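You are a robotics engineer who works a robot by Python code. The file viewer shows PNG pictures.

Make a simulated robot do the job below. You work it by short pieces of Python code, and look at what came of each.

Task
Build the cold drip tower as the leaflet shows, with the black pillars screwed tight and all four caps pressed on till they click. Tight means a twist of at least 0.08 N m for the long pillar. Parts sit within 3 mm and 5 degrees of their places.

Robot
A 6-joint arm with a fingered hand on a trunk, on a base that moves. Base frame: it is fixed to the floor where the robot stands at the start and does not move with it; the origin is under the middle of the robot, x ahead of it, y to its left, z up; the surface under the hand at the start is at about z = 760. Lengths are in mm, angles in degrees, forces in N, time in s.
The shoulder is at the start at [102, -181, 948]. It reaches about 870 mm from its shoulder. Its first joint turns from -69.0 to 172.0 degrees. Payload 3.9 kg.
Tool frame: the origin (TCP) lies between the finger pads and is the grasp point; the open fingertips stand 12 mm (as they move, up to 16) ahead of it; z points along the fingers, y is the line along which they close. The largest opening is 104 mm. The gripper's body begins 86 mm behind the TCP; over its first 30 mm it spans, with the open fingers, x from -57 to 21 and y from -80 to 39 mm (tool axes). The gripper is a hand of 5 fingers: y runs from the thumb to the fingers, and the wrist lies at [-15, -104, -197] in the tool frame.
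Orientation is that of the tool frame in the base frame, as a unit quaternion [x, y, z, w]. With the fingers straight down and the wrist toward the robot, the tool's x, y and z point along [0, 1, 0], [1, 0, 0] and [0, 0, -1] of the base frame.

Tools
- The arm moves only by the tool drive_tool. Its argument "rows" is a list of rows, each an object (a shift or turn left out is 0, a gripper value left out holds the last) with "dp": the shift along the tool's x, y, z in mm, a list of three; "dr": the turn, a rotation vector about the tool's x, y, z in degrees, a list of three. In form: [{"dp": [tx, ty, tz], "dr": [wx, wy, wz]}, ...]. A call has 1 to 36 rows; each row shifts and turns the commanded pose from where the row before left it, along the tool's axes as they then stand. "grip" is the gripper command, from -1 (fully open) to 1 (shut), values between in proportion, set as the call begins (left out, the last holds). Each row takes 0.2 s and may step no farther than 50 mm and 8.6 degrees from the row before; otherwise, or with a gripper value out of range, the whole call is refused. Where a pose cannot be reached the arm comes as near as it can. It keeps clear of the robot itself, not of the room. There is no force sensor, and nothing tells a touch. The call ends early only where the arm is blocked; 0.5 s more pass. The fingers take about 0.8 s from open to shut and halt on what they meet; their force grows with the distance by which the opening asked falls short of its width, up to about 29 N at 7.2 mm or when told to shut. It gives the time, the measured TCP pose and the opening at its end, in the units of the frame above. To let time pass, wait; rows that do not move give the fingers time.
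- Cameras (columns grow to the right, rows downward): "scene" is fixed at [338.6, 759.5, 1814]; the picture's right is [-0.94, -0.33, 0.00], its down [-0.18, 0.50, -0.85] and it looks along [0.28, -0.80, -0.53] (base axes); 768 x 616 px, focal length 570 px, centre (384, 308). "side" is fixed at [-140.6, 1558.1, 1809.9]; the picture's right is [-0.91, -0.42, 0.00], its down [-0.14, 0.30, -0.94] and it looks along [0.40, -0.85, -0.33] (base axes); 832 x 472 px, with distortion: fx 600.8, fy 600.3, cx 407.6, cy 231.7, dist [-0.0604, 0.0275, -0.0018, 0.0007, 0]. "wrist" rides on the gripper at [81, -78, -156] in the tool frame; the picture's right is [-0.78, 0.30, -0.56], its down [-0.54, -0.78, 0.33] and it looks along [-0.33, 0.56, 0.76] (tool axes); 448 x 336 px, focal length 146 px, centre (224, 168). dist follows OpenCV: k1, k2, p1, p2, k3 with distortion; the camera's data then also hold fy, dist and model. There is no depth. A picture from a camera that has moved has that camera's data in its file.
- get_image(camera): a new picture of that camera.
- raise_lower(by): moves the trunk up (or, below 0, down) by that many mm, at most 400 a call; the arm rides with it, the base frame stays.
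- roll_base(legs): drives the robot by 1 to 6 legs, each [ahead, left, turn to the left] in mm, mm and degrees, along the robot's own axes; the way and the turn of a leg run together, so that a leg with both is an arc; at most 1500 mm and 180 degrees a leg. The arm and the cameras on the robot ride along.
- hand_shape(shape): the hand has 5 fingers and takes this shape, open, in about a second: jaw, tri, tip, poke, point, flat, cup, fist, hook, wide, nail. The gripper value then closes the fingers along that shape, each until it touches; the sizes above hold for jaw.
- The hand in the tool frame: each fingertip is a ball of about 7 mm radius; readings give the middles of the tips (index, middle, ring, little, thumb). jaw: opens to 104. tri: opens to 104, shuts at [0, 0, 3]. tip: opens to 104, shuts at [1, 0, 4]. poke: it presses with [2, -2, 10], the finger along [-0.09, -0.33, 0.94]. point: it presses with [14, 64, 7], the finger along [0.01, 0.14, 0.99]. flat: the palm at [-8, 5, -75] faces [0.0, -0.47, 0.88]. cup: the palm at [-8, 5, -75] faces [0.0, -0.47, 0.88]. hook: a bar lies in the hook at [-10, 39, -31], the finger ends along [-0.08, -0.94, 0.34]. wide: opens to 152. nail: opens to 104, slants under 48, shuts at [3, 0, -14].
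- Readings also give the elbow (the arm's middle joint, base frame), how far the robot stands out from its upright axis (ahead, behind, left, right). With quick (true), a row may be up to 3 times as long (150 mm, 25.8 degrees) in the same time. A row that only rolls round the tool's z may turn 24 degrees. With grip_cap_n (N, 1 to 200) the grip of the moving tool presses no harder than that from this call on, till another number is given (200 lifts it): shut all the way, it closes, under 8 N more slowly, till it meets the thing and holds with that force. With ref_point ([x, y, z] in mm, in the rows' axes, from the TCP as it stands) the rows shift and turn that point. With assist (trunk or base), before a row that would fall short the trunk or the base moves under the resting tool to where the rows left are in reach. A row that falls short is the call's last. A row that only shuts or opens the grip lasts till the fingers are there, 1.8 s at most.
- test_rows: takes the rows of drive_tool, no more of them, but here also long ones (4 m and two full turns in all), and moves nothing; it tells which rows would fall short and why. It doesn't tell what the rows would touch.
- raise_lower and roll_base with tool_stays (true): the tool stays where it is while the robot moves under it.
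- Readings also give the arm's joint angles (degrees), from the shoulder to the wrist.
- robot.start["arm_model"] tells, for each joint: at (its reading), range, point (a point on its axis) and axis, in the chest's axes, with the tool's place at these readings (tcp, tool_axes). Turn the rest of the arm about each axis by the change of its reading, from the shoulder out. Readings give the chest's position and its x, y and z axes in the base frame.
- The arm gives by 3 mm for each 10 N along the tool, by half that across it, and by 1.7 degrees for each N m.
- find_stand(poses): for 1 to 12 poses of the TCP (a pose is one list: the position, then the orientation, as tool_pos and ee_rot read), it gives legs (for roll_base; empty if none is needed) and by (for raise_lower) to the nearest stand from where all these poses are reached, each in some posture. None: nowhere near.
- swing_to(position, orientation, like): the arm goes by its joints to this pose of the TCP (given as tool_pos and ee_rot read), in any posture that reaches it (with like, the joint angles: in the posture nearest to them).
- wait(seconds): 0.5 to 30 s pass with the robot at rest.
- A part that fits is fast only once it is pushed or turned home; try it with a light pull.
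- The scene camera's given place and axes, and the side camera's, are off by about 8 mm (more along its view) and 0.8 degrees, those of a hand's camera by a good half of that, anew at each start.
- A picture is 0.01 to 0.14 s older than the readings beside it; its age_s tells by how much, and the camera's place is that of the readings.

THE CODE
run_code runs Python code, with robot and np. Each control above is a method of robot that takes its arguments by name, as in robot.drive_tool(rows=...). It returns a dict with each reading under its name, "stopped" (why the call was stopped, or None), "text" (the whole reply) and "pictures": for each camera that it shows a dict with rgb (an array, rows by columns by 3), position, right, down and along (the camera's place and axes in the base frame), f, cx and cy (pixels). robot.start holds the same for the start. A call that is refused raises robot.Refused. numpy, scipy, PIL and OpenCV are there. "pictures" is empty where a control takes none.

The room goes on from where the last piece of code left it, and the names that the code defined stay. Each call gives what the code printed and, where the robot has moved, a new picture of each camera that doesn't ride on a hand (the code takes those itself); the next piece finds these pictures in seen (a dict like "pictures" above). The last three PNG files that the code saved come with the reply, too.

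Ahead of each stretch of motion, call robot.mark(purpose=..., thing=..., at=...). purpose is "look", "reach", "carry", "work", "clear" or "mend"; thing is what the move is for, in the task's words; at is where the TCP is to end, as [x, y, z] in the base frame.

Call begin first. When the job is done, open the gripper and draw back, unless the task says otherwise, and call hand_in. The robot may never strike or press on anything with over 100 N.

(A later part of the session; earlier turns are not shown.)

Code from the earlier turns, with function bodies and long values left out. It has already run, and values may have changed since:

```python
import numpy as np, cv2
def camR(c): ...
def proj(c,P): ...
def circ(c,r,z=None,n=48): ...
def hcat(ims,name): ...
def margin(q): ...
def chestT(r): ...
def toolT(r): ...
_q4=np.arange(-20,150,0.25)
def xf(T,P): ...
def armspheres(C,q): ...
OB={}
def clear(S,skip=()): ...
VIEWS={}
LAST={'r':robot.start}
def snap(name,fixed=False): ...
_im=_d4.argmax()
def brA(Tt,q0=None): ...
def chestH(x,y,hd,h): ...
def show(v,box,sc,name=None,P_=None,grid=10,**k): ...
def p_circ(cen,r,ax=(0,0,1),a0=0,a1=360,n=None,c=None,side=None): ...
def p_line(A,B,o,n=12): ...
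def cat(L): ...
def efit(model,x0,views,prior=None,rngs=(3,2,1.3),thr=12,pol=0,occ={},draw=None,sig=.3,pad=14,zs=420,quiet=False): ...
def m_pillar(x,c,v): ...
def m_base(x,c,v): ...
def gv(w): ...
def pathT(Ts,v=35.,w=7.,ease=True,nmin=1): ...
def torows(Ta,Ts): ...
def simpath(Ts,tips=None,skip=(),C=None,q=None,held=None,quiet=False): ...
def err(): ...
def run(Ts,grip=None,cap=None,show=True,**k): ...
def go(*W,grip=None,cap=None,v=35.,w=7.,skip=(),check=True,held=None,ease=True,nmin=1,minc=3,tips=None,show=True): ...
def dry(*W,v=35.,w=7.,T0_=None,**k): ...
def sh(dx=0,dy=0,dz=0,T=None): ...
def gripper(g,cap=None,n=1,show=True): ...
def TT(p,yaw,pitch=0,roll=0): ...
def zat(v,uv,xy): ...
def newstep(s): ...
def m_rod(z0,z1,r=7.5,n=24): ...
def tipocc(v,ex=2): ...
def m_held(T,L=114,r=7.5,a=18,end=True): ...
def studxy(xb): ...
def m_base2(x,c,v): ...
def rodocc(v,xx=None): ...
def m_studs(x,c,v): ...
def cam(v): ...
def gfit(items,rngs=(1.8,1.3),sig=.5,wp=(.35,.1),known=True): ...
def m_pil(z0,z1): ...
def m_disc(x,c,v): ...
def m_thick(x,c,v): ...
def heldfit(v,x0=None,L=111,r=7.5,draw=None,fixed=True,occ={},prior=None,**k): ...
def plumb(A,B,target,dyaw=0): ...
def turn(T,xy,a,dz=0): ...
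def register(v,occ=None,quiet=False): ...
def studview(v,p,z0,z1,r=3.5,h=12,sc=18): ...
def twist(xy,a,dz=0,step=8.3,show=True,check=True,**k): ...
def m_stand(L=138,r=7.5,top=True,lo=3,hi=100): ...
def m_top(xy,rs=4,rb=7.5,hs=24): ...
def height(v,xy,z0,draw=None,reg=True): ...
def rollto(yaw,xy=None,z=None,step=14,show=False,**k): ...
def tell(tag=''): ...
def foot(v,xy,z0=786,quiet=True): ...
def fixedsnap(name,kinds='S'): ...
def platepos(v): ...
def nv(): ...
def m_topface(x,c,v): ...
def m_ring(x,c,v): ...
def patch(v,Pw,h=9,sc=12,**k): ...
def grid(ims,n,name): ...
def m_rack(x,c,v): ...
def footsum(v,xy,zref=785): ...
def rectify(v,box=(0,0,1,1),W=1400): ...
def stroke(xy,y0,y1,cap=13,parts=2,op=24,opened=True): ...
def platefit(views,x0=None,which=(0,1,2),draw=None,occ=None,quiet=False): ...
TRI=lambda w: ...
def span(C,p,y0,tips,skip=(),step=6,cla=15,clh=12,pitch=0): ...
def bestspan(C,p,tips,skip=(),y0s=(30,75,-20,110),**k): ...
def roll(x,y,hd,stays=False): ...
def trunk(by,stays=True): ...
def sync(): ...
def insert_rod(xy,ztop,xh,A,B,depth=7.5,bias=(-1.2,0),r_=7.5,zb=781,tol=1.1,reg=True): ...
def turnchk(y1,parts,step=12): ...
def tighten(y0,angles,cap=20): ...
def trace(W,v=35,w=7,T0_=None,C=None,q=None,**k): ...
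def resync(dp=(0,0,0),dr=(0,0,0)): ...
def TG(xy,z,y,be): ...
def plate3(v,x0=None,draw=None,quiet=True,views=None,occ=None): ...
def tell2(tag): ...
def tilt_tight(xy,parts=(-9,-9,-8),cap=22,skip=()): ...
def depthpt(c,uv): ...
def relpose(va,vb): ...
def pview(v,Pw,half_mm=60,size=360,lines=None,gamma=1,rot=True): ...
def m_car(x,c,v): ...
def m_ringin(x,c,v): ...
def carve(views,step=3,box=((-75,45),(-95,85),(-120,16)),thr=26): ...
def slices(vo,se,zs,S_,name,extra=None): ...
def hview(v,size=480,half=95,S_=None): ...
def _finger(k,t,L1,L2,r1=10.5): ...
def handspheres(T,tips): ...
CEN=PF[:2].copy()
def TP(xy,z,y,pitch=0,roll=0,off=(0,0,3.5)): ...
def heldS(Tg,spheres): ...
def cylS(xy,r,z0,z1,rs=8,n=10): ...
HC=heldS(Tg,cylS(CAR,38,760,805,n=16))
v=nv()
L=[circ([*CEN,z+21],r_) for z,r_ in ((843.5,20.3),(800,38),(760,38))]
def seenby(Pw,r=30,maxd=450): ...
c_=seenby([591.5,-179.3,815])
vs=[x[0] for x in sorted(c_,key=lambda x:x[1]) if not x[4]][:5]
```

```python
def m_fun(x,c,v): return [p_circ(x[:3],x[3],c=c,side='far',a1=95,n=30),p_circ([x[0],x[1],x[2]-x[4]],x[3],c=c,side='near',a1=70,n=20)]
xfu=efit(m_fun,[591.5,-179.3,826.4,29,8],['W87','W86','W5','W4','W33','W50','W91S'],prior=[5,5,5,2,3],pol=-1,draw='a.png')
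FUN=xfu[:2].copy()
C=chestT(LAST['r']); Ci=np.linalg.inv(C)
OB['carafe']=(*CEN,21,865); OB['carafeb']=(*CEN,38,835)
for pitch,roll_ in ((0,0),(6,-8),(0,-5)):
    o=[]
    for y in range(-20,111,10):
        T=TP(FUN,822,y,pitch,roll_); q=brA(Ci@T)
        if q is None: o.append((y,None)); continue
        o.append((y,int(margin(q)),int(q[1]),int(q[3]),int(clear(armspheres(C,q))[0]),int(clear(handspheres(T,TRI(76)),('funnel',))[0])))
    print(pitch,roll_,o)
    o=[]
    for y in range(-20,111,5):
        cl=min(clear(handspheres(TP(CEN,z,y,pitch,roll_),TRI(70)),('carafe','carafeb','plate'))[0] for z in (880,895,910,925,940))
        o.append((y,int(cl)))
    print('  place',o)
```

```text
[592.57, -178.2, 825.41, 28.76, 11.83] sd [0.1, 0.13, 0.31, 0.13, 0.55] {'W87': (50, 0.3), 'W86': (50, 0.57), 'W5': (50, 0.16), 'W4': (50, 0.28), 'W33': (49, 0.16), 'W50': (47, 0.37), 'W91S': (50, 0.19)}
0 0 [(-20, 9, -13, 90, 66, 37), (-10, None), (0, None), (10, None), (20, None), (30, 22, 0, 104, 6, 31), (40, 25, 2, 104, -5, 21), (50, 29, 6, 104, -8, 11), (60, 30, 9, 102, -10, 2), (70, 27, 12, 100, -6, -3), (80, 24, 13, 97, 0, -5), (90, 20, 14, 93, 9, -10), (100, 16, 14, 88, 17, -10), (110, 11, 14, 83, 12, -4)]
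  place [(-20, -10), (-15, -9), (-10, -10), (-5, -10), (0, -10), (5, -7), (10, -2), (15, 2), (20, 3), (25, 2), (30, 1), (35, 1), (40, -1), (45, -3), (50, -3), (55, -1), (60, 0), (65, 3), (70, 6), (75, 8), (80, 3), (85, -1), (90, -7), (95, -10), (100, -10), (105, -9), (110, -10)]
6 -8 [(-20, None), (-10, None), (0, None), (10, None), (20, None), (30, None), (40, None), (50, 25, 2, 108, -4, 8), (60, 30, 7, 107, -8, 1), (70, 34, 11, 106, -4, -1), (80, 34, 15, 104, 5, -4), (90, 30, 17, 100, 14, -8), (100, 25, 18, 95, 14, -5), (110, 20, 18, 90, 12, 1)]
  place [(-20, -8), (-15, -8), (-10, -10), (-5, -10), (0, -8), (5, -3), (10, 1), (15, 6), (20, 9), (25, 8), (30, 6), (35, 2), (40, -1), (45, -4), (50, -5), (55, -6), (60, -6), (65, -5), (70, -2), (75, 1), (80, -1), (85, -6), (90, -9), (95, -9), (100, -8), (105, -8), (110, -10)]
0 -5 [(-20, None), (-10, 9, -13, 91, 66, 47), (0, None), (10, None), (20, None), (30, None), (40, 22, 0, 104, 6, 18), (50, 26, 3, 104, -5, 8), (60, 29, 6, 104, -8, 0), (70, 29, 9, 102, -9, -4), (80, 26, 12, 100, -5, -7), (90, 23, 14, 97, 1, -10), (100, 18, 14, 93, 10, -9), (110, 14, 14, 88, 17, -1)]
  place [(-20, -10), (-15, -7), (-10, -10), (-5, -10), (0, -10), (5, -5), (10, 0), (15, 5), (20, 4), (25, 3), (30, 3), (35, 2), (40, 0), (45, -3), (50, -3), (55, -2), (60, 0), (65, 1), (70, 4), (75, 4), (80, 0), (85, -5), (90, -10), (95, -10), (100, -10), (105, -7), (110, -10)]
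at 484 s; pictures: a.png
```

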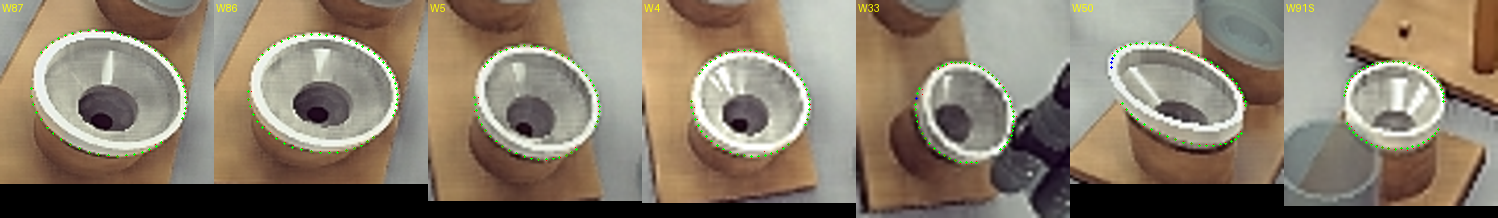

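```python
import time
nn=np.array([0.986,-0.166]); tt=np.array([0.166,0.986])
OB['filter']=(461,-305,6,826); OB['funnel']=(*FUN,29,826)
def standC(s,hd,h,n_=73): p=n_*nn+s*tt; return chestH(p[0],p[1],hd,h)
def feas(C,Ci,T,cla=15):
    q=brA(Ci@T)
    if q is None or not(margin(q)>6 and _q4[_im]+12<q[3]<136 and q[5]<-18 and q[1]<80): return False
    return clear(armspheres(C,q))[0]>cla
def handok(xy,z,pitch,roll_,w,skip,yaws=range(-20,121,10),cl=5):
    return [y for y in yaws if clear(handspheres(TP(xy,z,y,pitch,roll_),TRI(w)),skip)[0]>cl]
TG_={'fun':(FUN,820,6,-8,handok(FUN,820,6,-8,74,('funnel',))),
 'funP':(CEN,880,6,-8,[20,25]),'funP+':(CEN,1010,6,-8,[20,25]),
 'sp1':((582,-511.5),774,0,0,list(range(-10,101,20))),
 'sp1P':(CEN,950,0,0,list(range(-10,101,20))),
 'cyl':((599.5,-79),862,0,0,handok((599.5,-79),862,0,0,74,('cyl',))),
 'cylP':(CEN,1040,0,0,list(range(-10,101,20))),
 'fil':((461,-305),820,0,0,handok((461,-305),820,0,0,30,('filter',))),
 'sieve':((497,15),770,0,0,handok((497,15),770,0,0,70,('table',)))}
print({k:v[4] for k,v in TG_.items()})
t0=time.time(); RES={}
for s in (-280,-230,-170,-110,-50,10):
  for hd in (0,15,30,45,60,75):
    for h in (250,310,370):
        C=standC(s,hd,h); Ci=np.linalg.inv(C)
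        RES[s,hd,h]={k:[y for y in v[4] if feas(C,Ci,TP(v[0],v[1],y,v[2],v[3]))] for k,v in TG_.items()}
print(time.time()-t0)
for k,r in RES.items():
    if r['funP'] or r['cyl']: print(k,' '.join('%s:%s'%(n,('%d..%d'%(min(v),max(v))) if v else '-') for n,v in r.items()))
```

```text
20 funP:20..25 funP+:20..25 sp1:-10..90 sp1P:-10..50 cyl:40..40 cylP:-10..50 fil:- sieve:110..110
(-280, 30, 310) fun:10..120 funP:20..25 funP+:20..25 sp1:-10..90 sp1P:-10..50 cyl:30..40 cylP:-10..50 fil:- sieve:-
(-280, 30, 370) fun:10..120 funP:20..25 funP+:20..25 sp1:-10..90 sp1P:-10..30 cyl:30..30 cylP:-10..50 fil:- sieve:-
(-280, 45, 250) fun:10..120 funP:20..25 funP+:- sp1:- sp1P:-10..70 cyl:-10..40 cylP:-10..70 fil:- sieve:50..110
(-280, 45, 310) fun:10..120 funP:20..25 funP+:- sp1:-10..90 sp1P:-10..70 cyl:-10..40 cylP:-10..70 fil:- sieve:60..110
(-280, 45, 370) fun:10..120 funP:20..25 funP+:20..25 sp1:-10..90 sp1P:-10..50 cyl:-10..40 cylP:-10..70 fil:- sieve:60..100
(-280, 60, 310) fun:-20..120 funP:- funP+:- sp1:- sp1P:- cyl:-20..40 cylP:- fil:- sieve:50..110
(-280, 60, 370) fun:-20..120 funP:- funP+:- sp1:-10..90 sp1P:- cyl:-20..40 cylP:- fil:- sieve:50..110
(-280, 75, 250) fun:-10..0 funP:- funP+:- sp1:- sp1P:- cyl:-10..10 cylP:- fil:- sieve:110..110
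(-280, 75, 310) fun:-20..30 funP:- funP+:- sp1:- sp1P:- cyl:-20..40 cylP:- fil:- sieve:50..110
(-280, 75, 370) fun:-20..120 funP:- funP+:- sp1:- sp1P:- cyl:-20..40 cylP:- fil:- sieve:50..110
(-230, 15, 250) fun:50..50 funP:20..25 funP+:20..25 sp1:-10..90 sp1P:-10..30 cyl:- cylP:-10..30 fil:- sieve:-
(-230, 15, 310) fun:50..50 funP:20..25 funP+:20..25 sp1:-10..90 sp1P:-10..10 cyl:- cylP:-10..30 fil:- sieve:-
(-230, 30, 250) fun:120..120 funP:20..25 funP+:20..25 sp1:-10..90 sp1P:-10..50 cyl:30..40 cylP:-10..50 fil:- sieve:100..110
(-230, 30, 310) fun:50..120 funP:20..25 funP+:20..25 sp1:-10..90 sp1P:-10..50 cyl:40..40 cylP:-10..50 fil:- sieve:90..110
(-230, 30, 370) fun:50..120 funP:20..25 funP+:20..25 sp1:-10..90 sp1P:-10..30 cyl:40..40 cylP:-10..50 fil:- sieve:70..100
(-230, 45, 250) fun:-20..120 funP:- funP+:- sp1:- sp1P:- cyl:-20..30 cylP:- fil:- sieve:50..110
(-230, 45, 310) fun:-20..120 funP:20..25 funP+:- sp1:90..90 sp1P:-10..70 cyl:-20..40 cylP:- fil:- sieve:60..110
(-230, 45, 370) fun:-20..120 funP:20..25 funP+:- sp1:-10..90 sp1P:-10..50 cyl:-20..40 cylP:-10..70 fil:- sieve:60..110
(-230, 60, 250) fun:20..30 funP:- funP+:- sp1:- sp1P:- cyl:30..40 cylP:- fil:- sieve:50..70
(-230, 60, 310) fun:10..120 funP:- funP+:- sp1:- sp1P:- cyl:-20..40 cylP:- fil:- sieve:50..110
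(-230, 60, 370) fun:-20..120 funP:- funP+:- sp1:90..90 sp1P:- cyl:-20..40 cylP:- fil:- sieve:50..110
(-230, 75, 250) fun:- funP:- funP+:- sp1:- sp1P:- cyl:-20..-20 cylP:- fil:- sieve:80..110
(-230, 75, 310) fun:-20..10 funP:- funP+:- sp1:- sp1P:- cyl:-20..10 cylP:- fil:- sieve:50..110
(-230, 75, 370) fun:-20..50 funP:- funP+:- sp1:- sp1P:- cyl:-20..40 cylP:- fil:- sieve:50..110
(-170, 15, 250) fun:120..120 funP:20..25 funP+:20..25 sp1:-10..90 sp1P:-10..30 cyl:- cylP:-10..30 fil:- sieve:-
(-170, 15, 310) fun:120..120 funP:20..25 funP+:20..25 sp1:-10..90 sp1P:-10..10 cyl:- cylP:-10..30 fil:- sieve:-
(-170, 30, 250) fun:-20..120 funP:20..25 funP+:20..25 sp1:70..90 sp1P:-10..50 cyl:30..40 cylP:-10..50 fil:- sieve:80..110
(-170, 30, 310) fun:-20..120 funP:20..25 funP+:20..25 sp1:-10..90 sp1P:-10..50 cyl:30..40 cylP:-10..50 fil:- sieve:70..110
(-170, 30, 370) fun:-20..120 funP:20..25 funP+:20..25 sp1:-10..70 sp1P:-10..30 cyl:40..40 cylP:-10..50 fil:- sieve:60..110
(-170, 45, 250) fun:-20..120 funP:- funP+:- sp1:- sp1P:70..70 cyl:-20..20 cylP:70..70 fil:- sieve:50..110
(-170, 45, 310) fun:-20..120 funP:20..20 funP+:- sp1:90..90 sp1P:50..50 cyl:-20..40 cylP:70..70 fil:- sieve:50..110
(-170, 45, 370) fun:-20..120 funP:20..25 funP+:- sp1:-10..90 sp1P:-10..50 cyl:-20..40 cylP:- fil:- sieve:70..110
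(-170, 60, 250) fun:0..10 funP:- funP+:- sp1:- sp1P:- cyl:10..20 cylP:- fil:- sieve:50..60
(-170, 60, 310) fun:-10..40 funP:- funP+:- sp1:- sp1P:- cyl:-20..40 cylP:- fil:- sieve:50..110
(-170, 60, 370) fun:-20..120 funP:- funP+:- sp1:- sp1P:- cyl:-20..40 cylP:- fil:- sieve:50..110
(-170, 75, 310) fun:-20..-10 funP:- funP+:- sp1:- sp1P:- cyl:-20..-20 cylP:- fil:- sieve:50..110
(-170, 75, 370) fun:-20..20 funP:- funP+:- sp1:- sp1P:- cyl:-20..20 cylP:- fil:- sieve:50..110
(-110, 15, 250) fun:40..50 funP:20..25 funP+:20..25 sp1:-10..90 sp1P:-10..30 cyl:40..40 cylP:-10..30 fil:- sieve:-
(-110, 15, 310) fun:50..120 funP:20..25 funP+:20..25 sp1:-10..70 sp1P:-10..10 cyl:30..40 cylP:-10..30 fil:- sieve:-
(-110, 15, 370) fun:50..120 funP:- funP+:20..25 sp1:-10..50 sp1P:-10..-10 cyl:30..40 cylP:-10..10 fil:- sieve:100..110
(-110, 30, 250) fun:0..120 funP:20..25 funP+:20..25 sp1:90..90 sp1P:-10..50 cyl:-20..40 cylP:-10..50 fil:- sieve:60..110
(-110, 30, 310) fun:0..120 funP:20..25 funP+:20..25 sp1:-10..90 sp1P:-10..30 cyl:-20..40 cylP:-10..50 fil:- sieve:50..110
(-110, 30, 370) fun:0..120 funP:20..25 funP+:20..25 sp1:-10..70 sp1P:-10..30 cyl:-20..40 cylP:-10..30 fil:- sieve:60..110
(-110, 45, 250) fun:-20..120 funP:- funP+:- sp1:- sp1P:- cyl:-20..40 cylP:- fil:- sieve:60..100
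(-110, 45, 310) fun:-20..120 funP:- funP+:- sp1:90..90 sp1P:- cyl:-20..40 cylP:- fil:- sieve:60..110
(-110, 45, 370) fun:-20..120 funP:20..25 funP+:- sp1:50..70 sp1P:- cyl:-20..40 cylP:- fil:- sieve:60..110
(-110, 60, 250) fun:-20..-20 funP:- funP+:- sp1:- sp1P:- cyl:-10..-10 cylP:- fil:- sieve:50..110
(-110, 60, 310) fun:-20..10 funP:- funP+:- sp1:- sp1P:- cyl:-20..20 cylP:- fil:- sieve:50..110
(-110, 60, 370) fun:-20..120 funP:- funP+:- sp1:- sp1P:- cyl:-20..40 cylP:- fil:- sieve:50..110
(-110, 75, 370) fun:-20..0 funP:- funP+:- sp1:- sp1P:- cyl:-20..-10 cylP:- fil:- sieve:50..110
(-50, 15, 250) fun:20..40 funP:20..25 funP+:20..25 sp1:-10..70 sp1P:-10..10 cyl:20..40 cylP:-10..10 fil:- sieve:90..110
(-50, 15, 310) fun:20..120 funP:20..20 funP+:20..25 sp1:-10..50 sp1P:-10..10 cyl:10..40 cylP:-10..10 fil:- sieve:80..110
(-50, 15, 370) fun:20..120 funP:- funP+:20..25 sp1:-10..30 sp1P:-10..-10 cyl:20..40 cylP:-10..10 fil:- sieve:60..110
(-50, 30, 250) fun:-20..120 funP:20..25 funP+:- sp1:90..90 sp1P:-10..30 cyl:0..40 cylP:-10..30 fil:- sieve:50..110
(-50, 30, 310) fun:-20..120 funP:20..25 funP+:20..25 sp1:30..70 sp1P:-10..30 cyl:-10..40 cylP:-10..30 fil:- sieve:70..110
(-50, 30, 370) fun:-20..120 funP:20..25 funP+:20..25 sp1:30..30 sp1P:-10..10 cyl:-10..40 cylP:-10..30 fil:- sieve:70..110
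(-50, 45, 250) fun:-10..0 funP:- funP+:- sp1:90..90 sp1P:- cyl:-20..20 cylP:- fil:- sieve:50..90
(-50, 45, 310) fun:-20..120 funP:- funP+:- sp1:70..70 sp1P:- cyl:-20..40 cylP:- fil:- sieve:50..110
(-50, 45, 370) fun:-20..120 funP:25..25 funP+:- sp1:- sp1P:- cyl:-20..40 cylP:- fil:- sieve:50..110
(-50, 60, 310) fun:-20..-20 funP:- funP+:- sp1:- sp1P:- cyl:-20..-20 cylP:- fil:- sieve:50..110
(-50, 60, 370) fun:-20..120 funP:- funP+:- sp1:- sp1P:- cyl:-20..30 cylP:- fil:- sieve:50..110
(10, 0, 250) fun:40..50 funP:- funP+:- sp1:-10..30 sp1P:- cyl:40..40 cylP:- fil:- sieve:-
(10, 0, 310) fun:40..120 funP:- funP+:- sp1:-10..10 sp1P:- cyl:30..40 cylP:- fil:- sieve:-
(10, 0, 370) fun:40..50 funP:- funP+:- sp1:-10..-10 sp1P:- cyl:30..40 cylP:- fil:- sieve:-
(10, 15, 250) fun:-10..50 funP:20..25 funP+:20..25 sp1:-10..50 sp1P:-10..10 cyl:-10..40 cylP:-10..10 fil:- sieve:60..100
(10, 15, 310) fun:-10..120 funP:- funP+:20..25 sp1:-10..30 sp1P:-10..-10 cyl:0..40 cylP:-10..10 fil:- sieve:70..110
(10, 15, 370) fun:-10..120 funP:- funP+:20..25 sp1:-10..10 sp1P:- cyl:10..40 cylP:-10..-10 fil:- sieve:70..110
(10, 30, 250) fun:-20..120 funP:20..25 funP+:- sp1:- sp1P:-10..30 cyl:-20..40 cylP:-10..30 fil:- sieve:50..110
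(10, 30, 310) fun:-20..120 funP:20..25 funP+:20..20 sp1:30..30 sp1P:-10..10 cyl:-20..40 cylP:-10..30 fil:- sieve:50..110
(10, 30, 370) fun:-20..120 funP:- funP+:20..25 sp1:10..10 sp1P:-10..10 cyl:-20..40 cylP:-10..10 fil:- sieve:50..110
(10, 45, 250) fun:- funP:- funP+:- sp1:- sp1P:- cyl:-20..-10 cylP:- fil:- sieve:50..110
(10, 45, 310) fun:-20..10 funP:- funP+:- sp1:- sp1P:- cyl:-20..20 cylP:- fil:- sieve:50..110
(10, 45, 370) fun:-20..120 funP:20..20 funP+:- sp1:- sp1P:- cyl:-20..40 cylP:- fil:- sieve:50..110
(10, 60, 370) fun:-20..-10 funP:- funP+:- sp1:- sp1P:- cyl:-20..-10 cylP:- fil:- sieve:50..110
at 484 s; pictures: none, as the robot has not moved
```

```python
best=[]
for pitch in (0,2,3,4,6):
  b=[]
  for roll_ in (-14,-11,-8,-5,0,4):
    for y in list(range(12,36,2))+list(range(66,80,2)):
        cl=min(clear(handspheres(TP(CEN,z,y,pitch,roll_),TRI(67)),('carafe','carafeb','plate'))[0] for z in (880,890,900,915,930,945))
        b.append((round(cl,1),y,pitch,roll_))
  print(sorted(b)[::-1][:4])
print(LAST['r']['robot x, y, heading'],LAST['r']['trunk travel left (down, up)'])
```

```text
[(np.float64(9.1), 74, 0, 0), (np.float64(8.6), 30, 0, -14), (np.float64(8.1), 72, 0, 0), (np.float64(8.1), 32, 0, -14)]
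[(np.float64(9.4), 30, 2, -14), (np.float64(9.1), 28, 2, -14), (np.float64(8.8), 26, 2, -14), (np.float64(8.7), 18, 2, -14)]
[(np.float64(9.7), 28, 3, -14), (np.float64(9.5), 18, 3, -14), (np.float64(9.4), 26, 3, -14), (np.float64(9.3), 30, 3, -14)]
[(np.float64(10.2), 28, 4, -14), (np.float64(10.2), 18, 4, -14), (np.float64(10.0), 26, 4, -14), (np.float64(10.0), 20, 4, -14)]
[(np.float64(11.5), 20, 6, -14), (np.float64(11.3), 26, 6, -14), (np.float64(11.3), 24, 6, -14), (np.float64(11.3), 22, 6, -14)]
[34.0, -237.5, 30.1] [-333.0, 125.0]
at 484 s; pictures: none, as the robot has not moved
```

```python
robot.mark(purpose='clear',thing='carafe',at=[760,-420,985])
go(sh(0.5,0,2.5),grip=gv(49),cap=14,nmin=2,skip=('carafe','carafeb','plate'),show=False); tell('open')
v=nv(); snap(v,True); register(v,np.vstack([tipocc(v),[[*CEN,820,42],[*CEN,800,42]]])); vrel=v
go(TP(CEN,900,19,6,-8),TP(CEN,962,19,6,-8),TP([755,-420],990,21,4,-11),v=35,skip=('carafe','carafeb','plate'))
v=nv(); snap(v,True)
L=[circ([*CEN,z+21],r_) for z,r_ in ((843.5,20.3),(800,38),(760,38))]
grid([pview(k,[*CEN,815],70,500,L if j else None,gamma=.8) for j in (0,1) for k in (vrel,v,v+'S')],3,'a.png')
```

```text
open t 485.2 [793.3, -440.6, 862.2] yaw 18.8 err [-1.2, 0.5, 0.8] -0.19 open 48.5 [[8.9, 31.8, 4.2], [-8.2, 31.5, 4.0], [-0.3, -33.1, 3.0]]
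reg W92 [-0.05, -0.13, 0.37, -0.37, -0.02, -0.01] 35 med 0.08
sim: n 6 ik True margin 33 elbow 75 arm 92 pBs hand 10 pC  qend [29.0, 45.0, 0.0, 96.0, 29.0, -82.0, 6.0]
t 487.0 pos [753.0, -418.9, 993.2] ypr [20.9, 4.3, -10.7] err [-1.5, 0.6, -0.2] [0.4, -0.2, -0.1] open 49.7
at 487 s; pictures: scene, side, a.png
```

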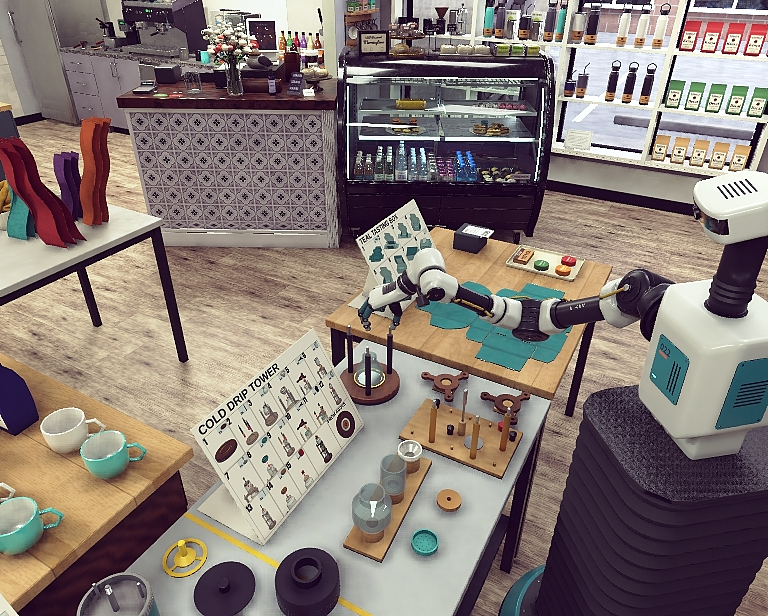

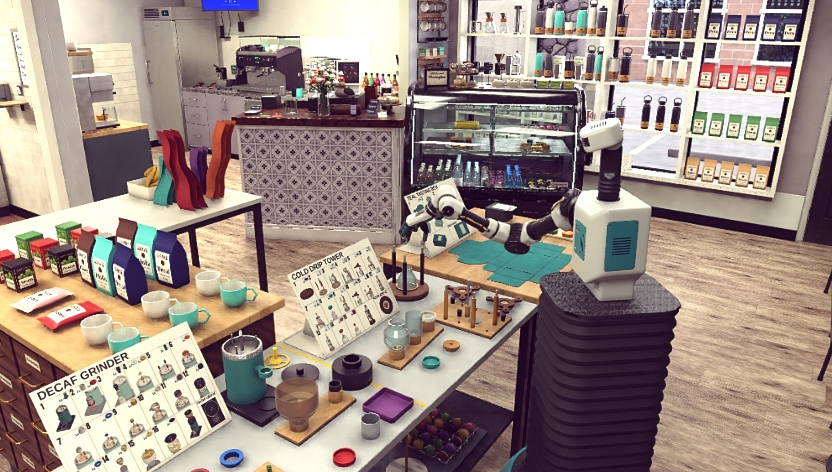

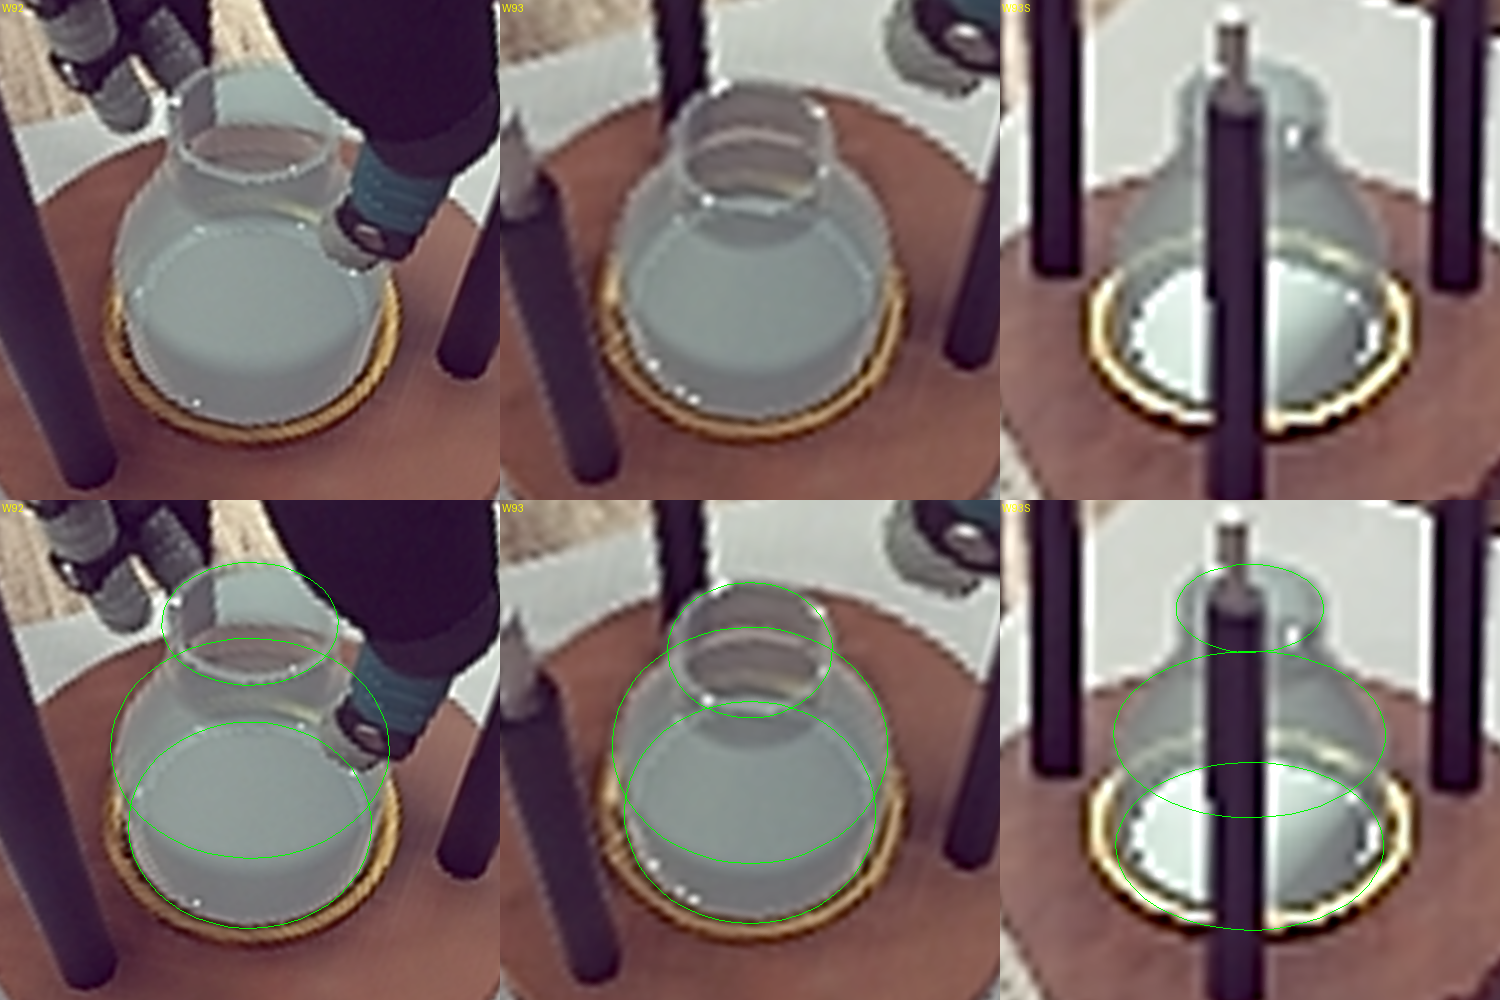

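```python
robot.mark(purpose='reach',thing='funnel',at=[593,-178,822])
p=73*nn-110*tt; print(p, clear(handspheres(sh(20,119,60),TRI(50))))
trunk(60,stays=False); roll(p[0],p[1],30)
W=[TP([660,-215],960,22,3,-12),TP(FUN,865,22,3,-12)]
trace(W,tips=TRI(76))
```

```text
[  53.7 -120.6] (np.float64(75.81229742654362), 'leaflet')
trunk t 488.3 [-393.0, 65.0] [754.4, -420.1, 1051.7] err [-0.1 -0.6 -1.7] [ 0.4  0.1 -0.2] 
rolled t 490.2 [54.8, -122.5, 30.0] [772.8, -302.2, 1054.5] err [-2.3  3.5  1.1] [ 0.2  0.1 -0.1] 
sim: n 10 ik True margin 29 elbow 96 arm 55 br3 hand 33 funnel  qend [-0.0, 8.0, 0.0, 112.0, -9.0, -73.0, 7.0]
   [(42, 96, -82), (36, 105, -85), (27, 111, -85), (17, 114, -82), (9, 112, -74)]
at 490 s; pictures: scene, side
```

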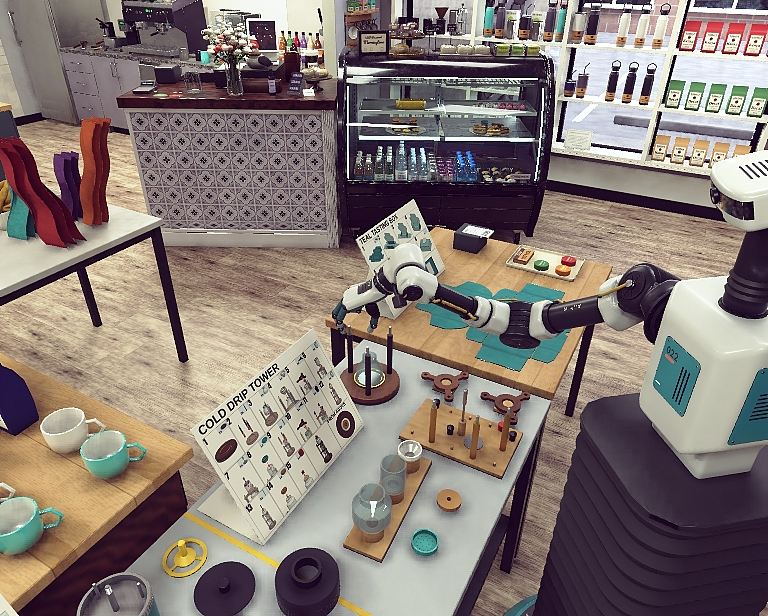

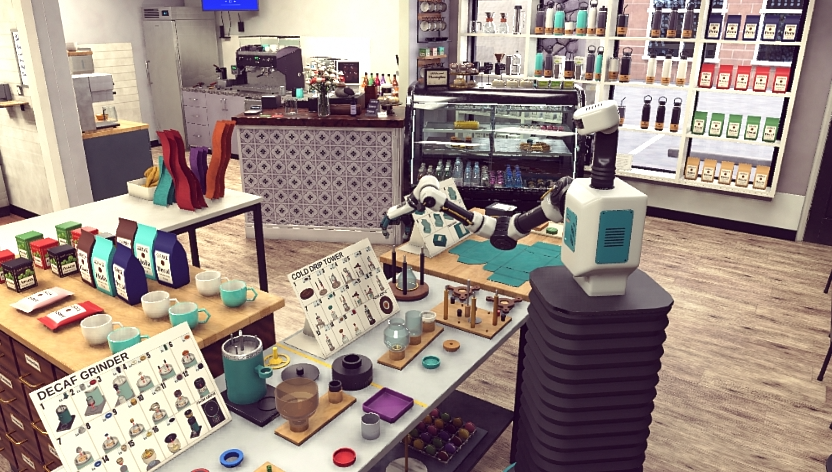

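```python
v=nv(); snap(v); vleaf=v
resync((-1,2.5,0.5))
go(*W,grip=gv(76),tips=TRI(76))
v=nv(); snap(v,True)
x_=efit(m_fun,xfu,[v],prior=[5,5,.5,.3,1],pol=-1,draw='a.png',occ={v:tipocc(v)})
hcat([show(vleaf,(0,0,448,336),1.75,grid=0),show(v,(0,0,448,336),1.75,grid=0)],'b.png'); tell()
```

```text
sim: n 10 ik True margin 29 elbow 96 arm 55 br3 hand 33 funnel  qend [-0.0, 8.0, 0.0, 112.0, -9.0, -73.0, 7.0]
t 493.5 pos [592.8, -175.6, 869.2] ypr [22.0, 2.9, -11.9] err [0.7, 2.0, 0.8] [0.1, 0.1, 0.0] open 74.8
[592.84, -179.54, 825.41, 28.77, 11.34] sd [0.57, 0.39, 0.72, 0.21, 0.93] {'W95': (50, 0.07)}
 t 493.5 [592.8, -175.6, 869.2] yaw 22.0 err [0.7, 2.0, 0.8] 0.03 open 74.8 [[9.3, 45.2, 3.5], [-8.2, 44.4, 3.3], [-0.2, -46.6, 3.0]]
at 494 s; pictures: scene, side, a.png, b.png
```

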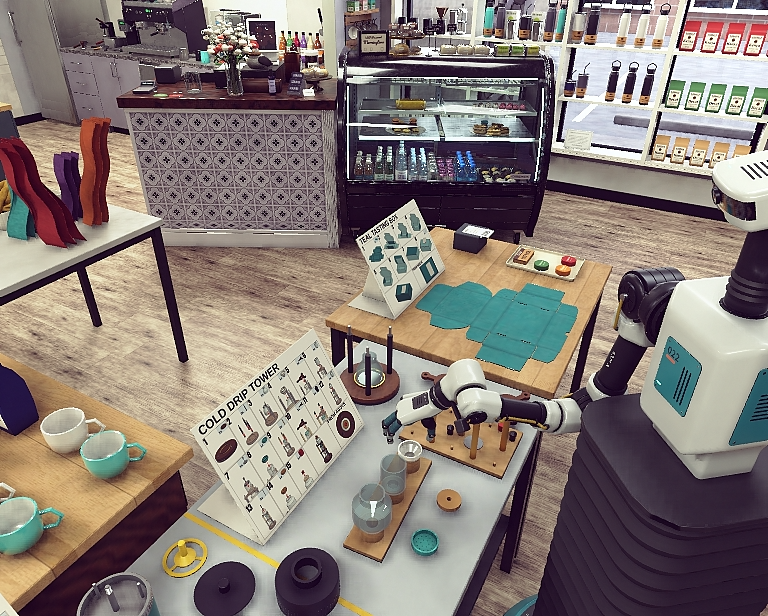

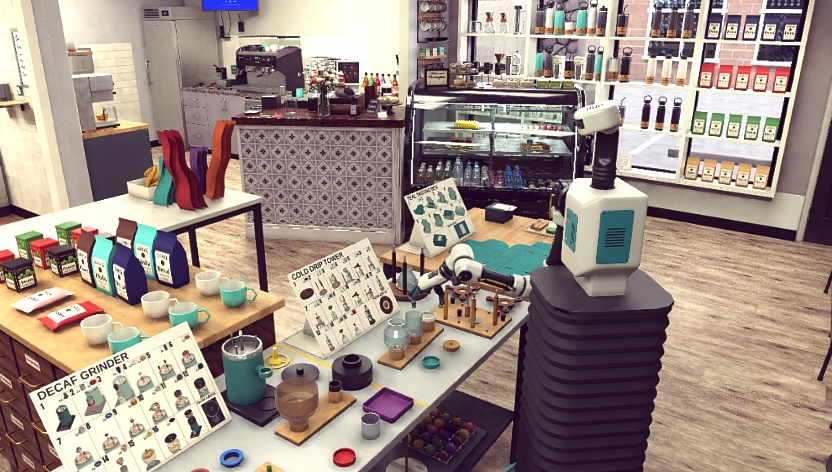

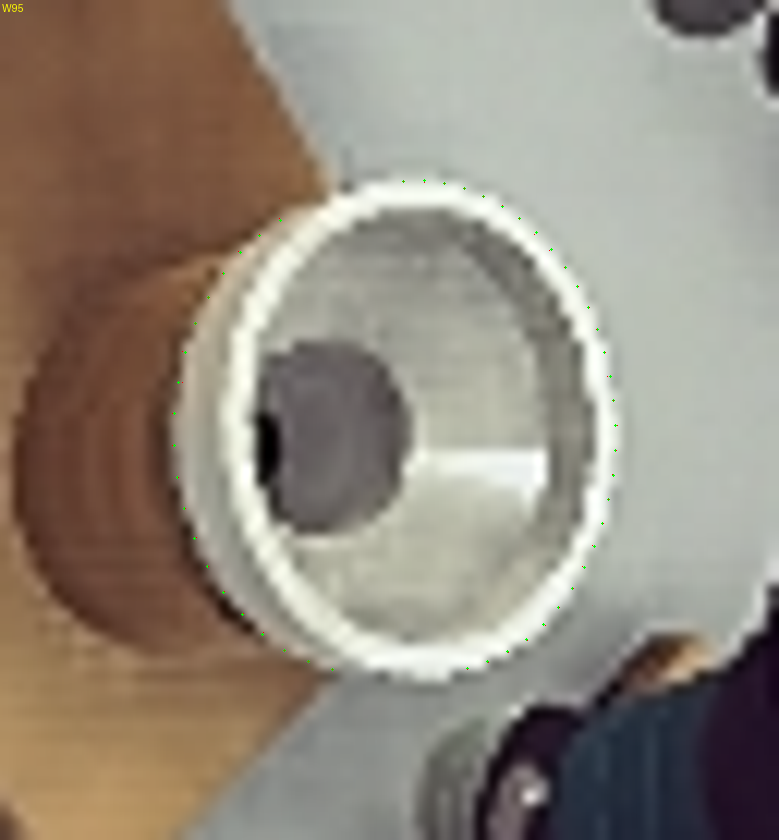

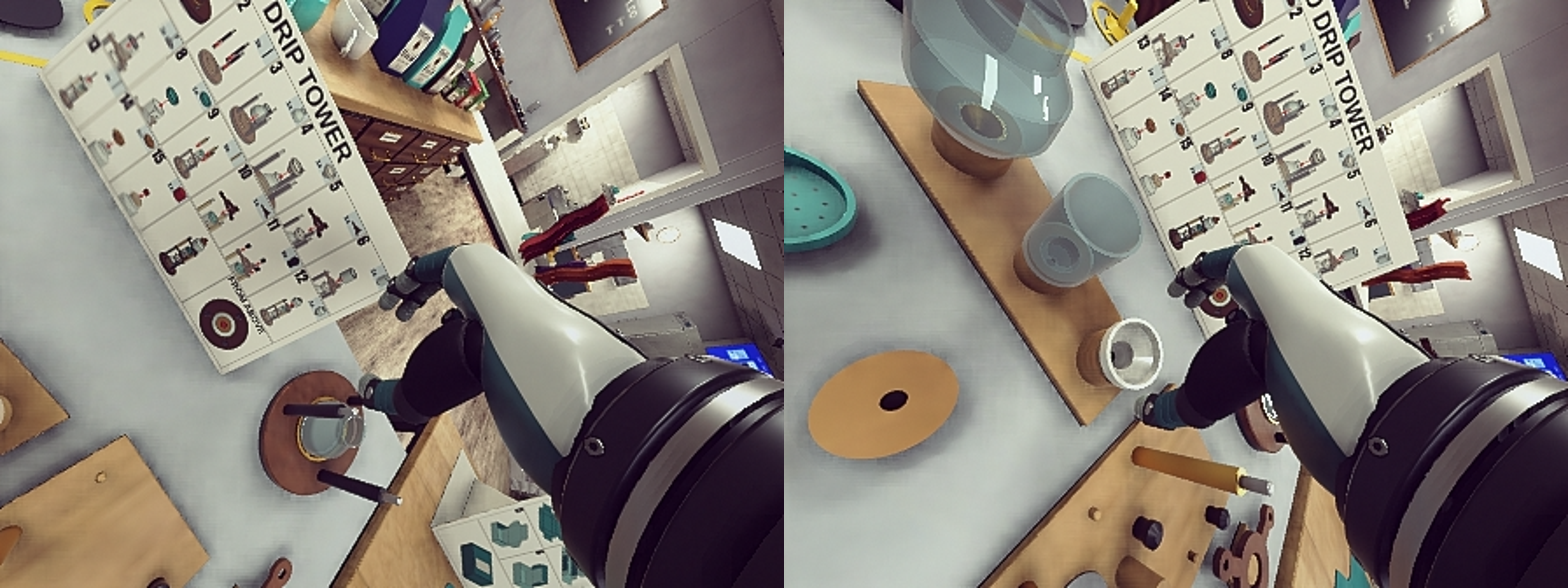

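```python
resync((0.6,1.6,0.3)); FUN=np.array([592.8,-179.3])
go(TP(FUN,819.3,22,3,-12),v=20,skip=('funnel',),show=False); tell('down')
gripper(1,cap=10,show=False); tell('grip')
v=nv(); snap(v,True); vg=v; Tg=toolT(LAST['r'])
xg=efit(m_fun,[*FUN,825.4,28.8,11.4],[v],prior=[5,5,.5,.3,1],pol=-1,draw='a.png',occ={v:tipocc(v)})
hcat([pview(k,[*FUN,815],60,500,gamma=.8) for k in (v,v+'S',v+'D')],'b.png')
```

```text
down t 494.7 [591.5, -177.3, 821.4] yaw 22.0 err [-0.9, 1.4, -1.3] 0.03 open 74.8 [[9.3, 45.2, 3.5], [-8.2, 44.4, 3.3], [-0.2, -46.6, 3.0]]
grip t 496.4 [591.8, -177.1, 820.9] yaw 22.0 err [-0.6, 1.6, -1.8] 0.03 open 50.2 [[8.6, 32.3, 3.8], [-8.4, 31.7, 3.4], [0.2, -33.6, 3.1]]
[593.27, -179.57, 825.47, 28.91, 11.2] sd [0.89, 0.54, 0.73, 0.38, 1.0] {'W96': (29, 0.09)}
at 496 s; pictures: scene, side, a.png, b.png
```

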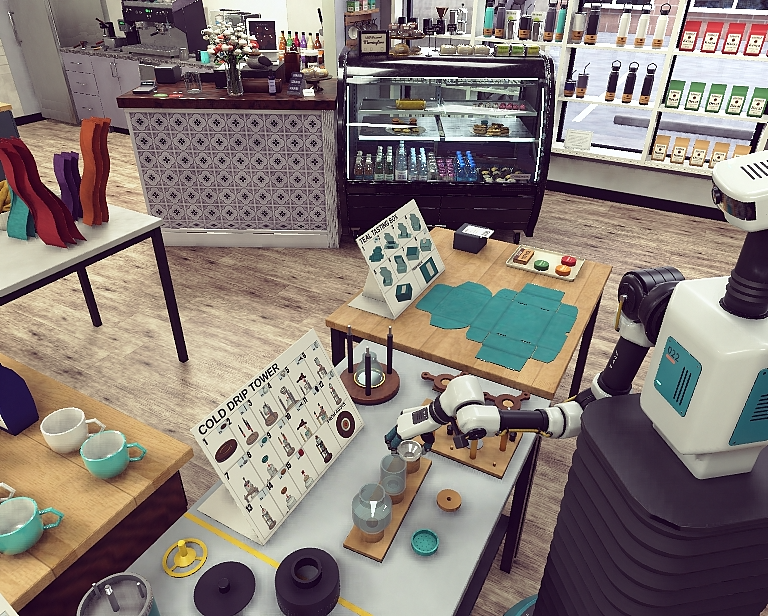

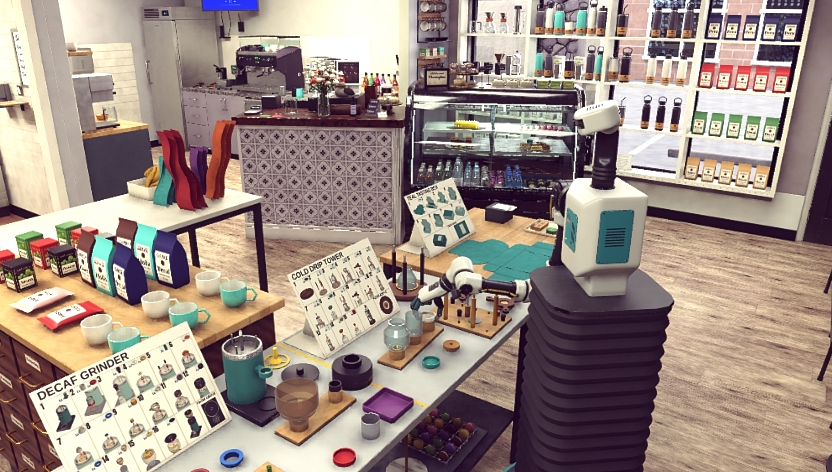

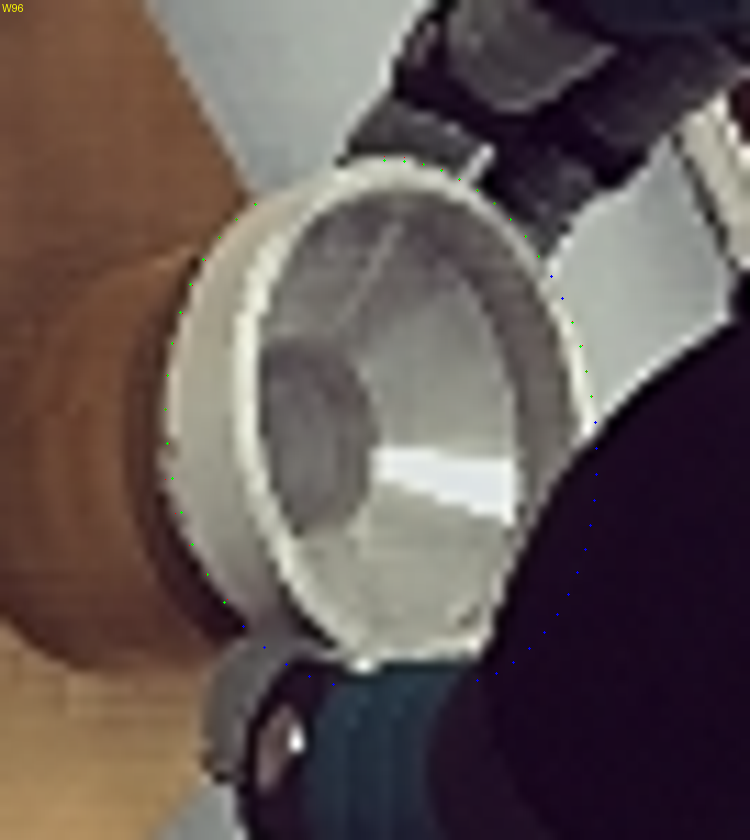

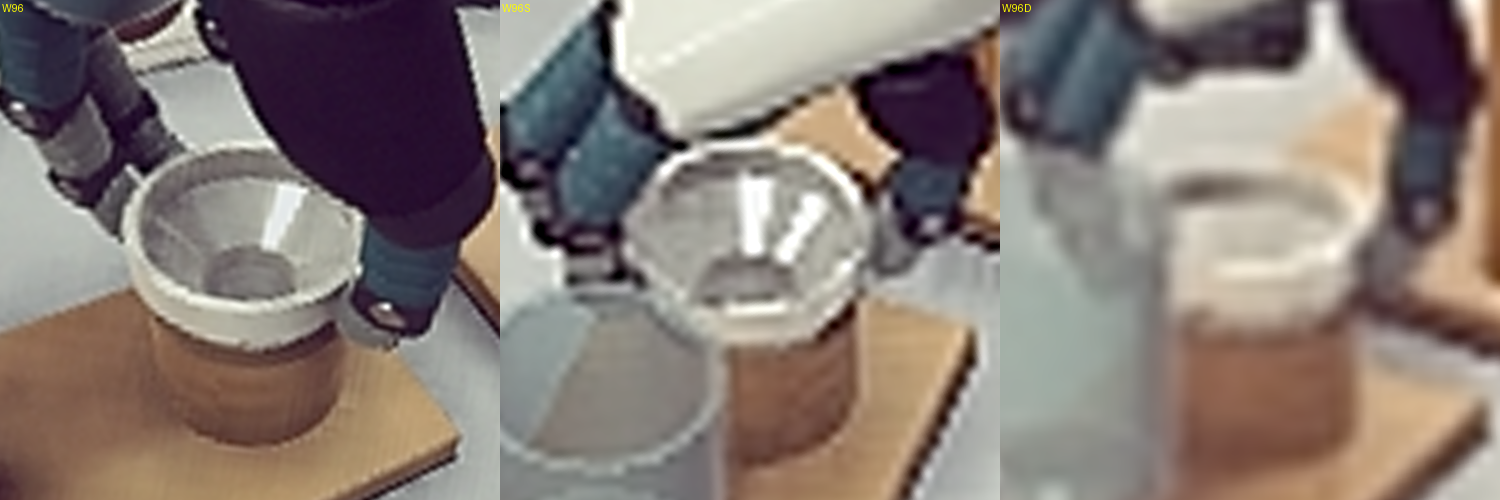

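```python
robot.mark(purpose='carry',thing='funnel',at=[795,-442,885])
OB.pop('funnel'); OB['funh']=(*FUN,24,806)
HF=heldS(Tg,cylS(xg[:2],29,810,826)+[[*xg[:2],800,18],[*xg[:2],785,10],[*xg[:2],772,7]])
W=[sh(dz=30),sh(dz=65),TP([660,-270],965,22,3,-12),TP([750,-385],1012,22,3,-12),TP(CEN,1005,22,3,-12)]
trace(W,held=HF,skip=('funh',))
go(*W,held=HF,skip=('funh',),v=40)
v=nv(); snap(v,True); tell()
def heldp(T,Pg): return xf(T@np.linalg.inv(Tg),Pg)
T=toolT(LAST['r']); c0=heldp(T,xg[:3])
def m_funT(x,c,v):
    ax=np.array([x[3]/57.3,x[4]/57.3,1]); ax/=np.linalg.norm(ax)
    return [p_circ(x[:3],28.8,ax,c=c,side='far',a1=95,n=30),p_circ(x[:3]-ax*11.3,28.8,ax,c=c,side='near',a1=75,n=24)]
print(c0); xh=efit(m_funT,[*c0,0,0],[v],prior=[2,2,2,4,4],draw='a.png',occ={v:tipocc(v)})
hcat([pview(k,c0-[0,0,20],60,500,gamma=.8) for k in (v,v+'S',v+'D')],'b.png')
```

```text
sim: n 14 ik True margin 26 elbow 78 arm 58 br3 hand 31 cyl held 27 table qend [20.0, 59.0, 0.0, 78.0, 47.0, -62.0, -5.0]
   [(7, 107, -67), (10, 116, -79), (27, 117, -82), (44, 115, -76), (59, 108, -68), (64, 97, -62), (59, 81, -62)]
sim: n 13 ik True margin 26 elbow 78 arm 58 br3 hand 31 cyl held 26 pAs qend [20.0, 59.0, 0.0, 78.0, 47.0, -62.0, -5.0]
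t 500.2 pos [792.6, -441.0, 1007.2] ypr [22.0, 2.9, -11.9] err [-2.5, 0.5, -1.2] [0.1, 0.1, 0.0] open 49.7
 t 500.2 [792.6, -441.0, 1007.2] yaw 22.0 err [-2.5, 0.5, -1.2] 0.03 open 49.7 [[8.6, 32.3, 3.8], [-8.4, 31.7, 3.4], [0.2, -33.6, 3.1]]
[ 794.1 -443.5 1011.8]
[798.54, -442.89, 1007.65, 0.62, -3.0] sd [2.35, 1.06, 2.93, 2.46, 1.46] {'W97': (34, 0.21)}
at 500 s; pictures: scene, side, a.png, b.png
```

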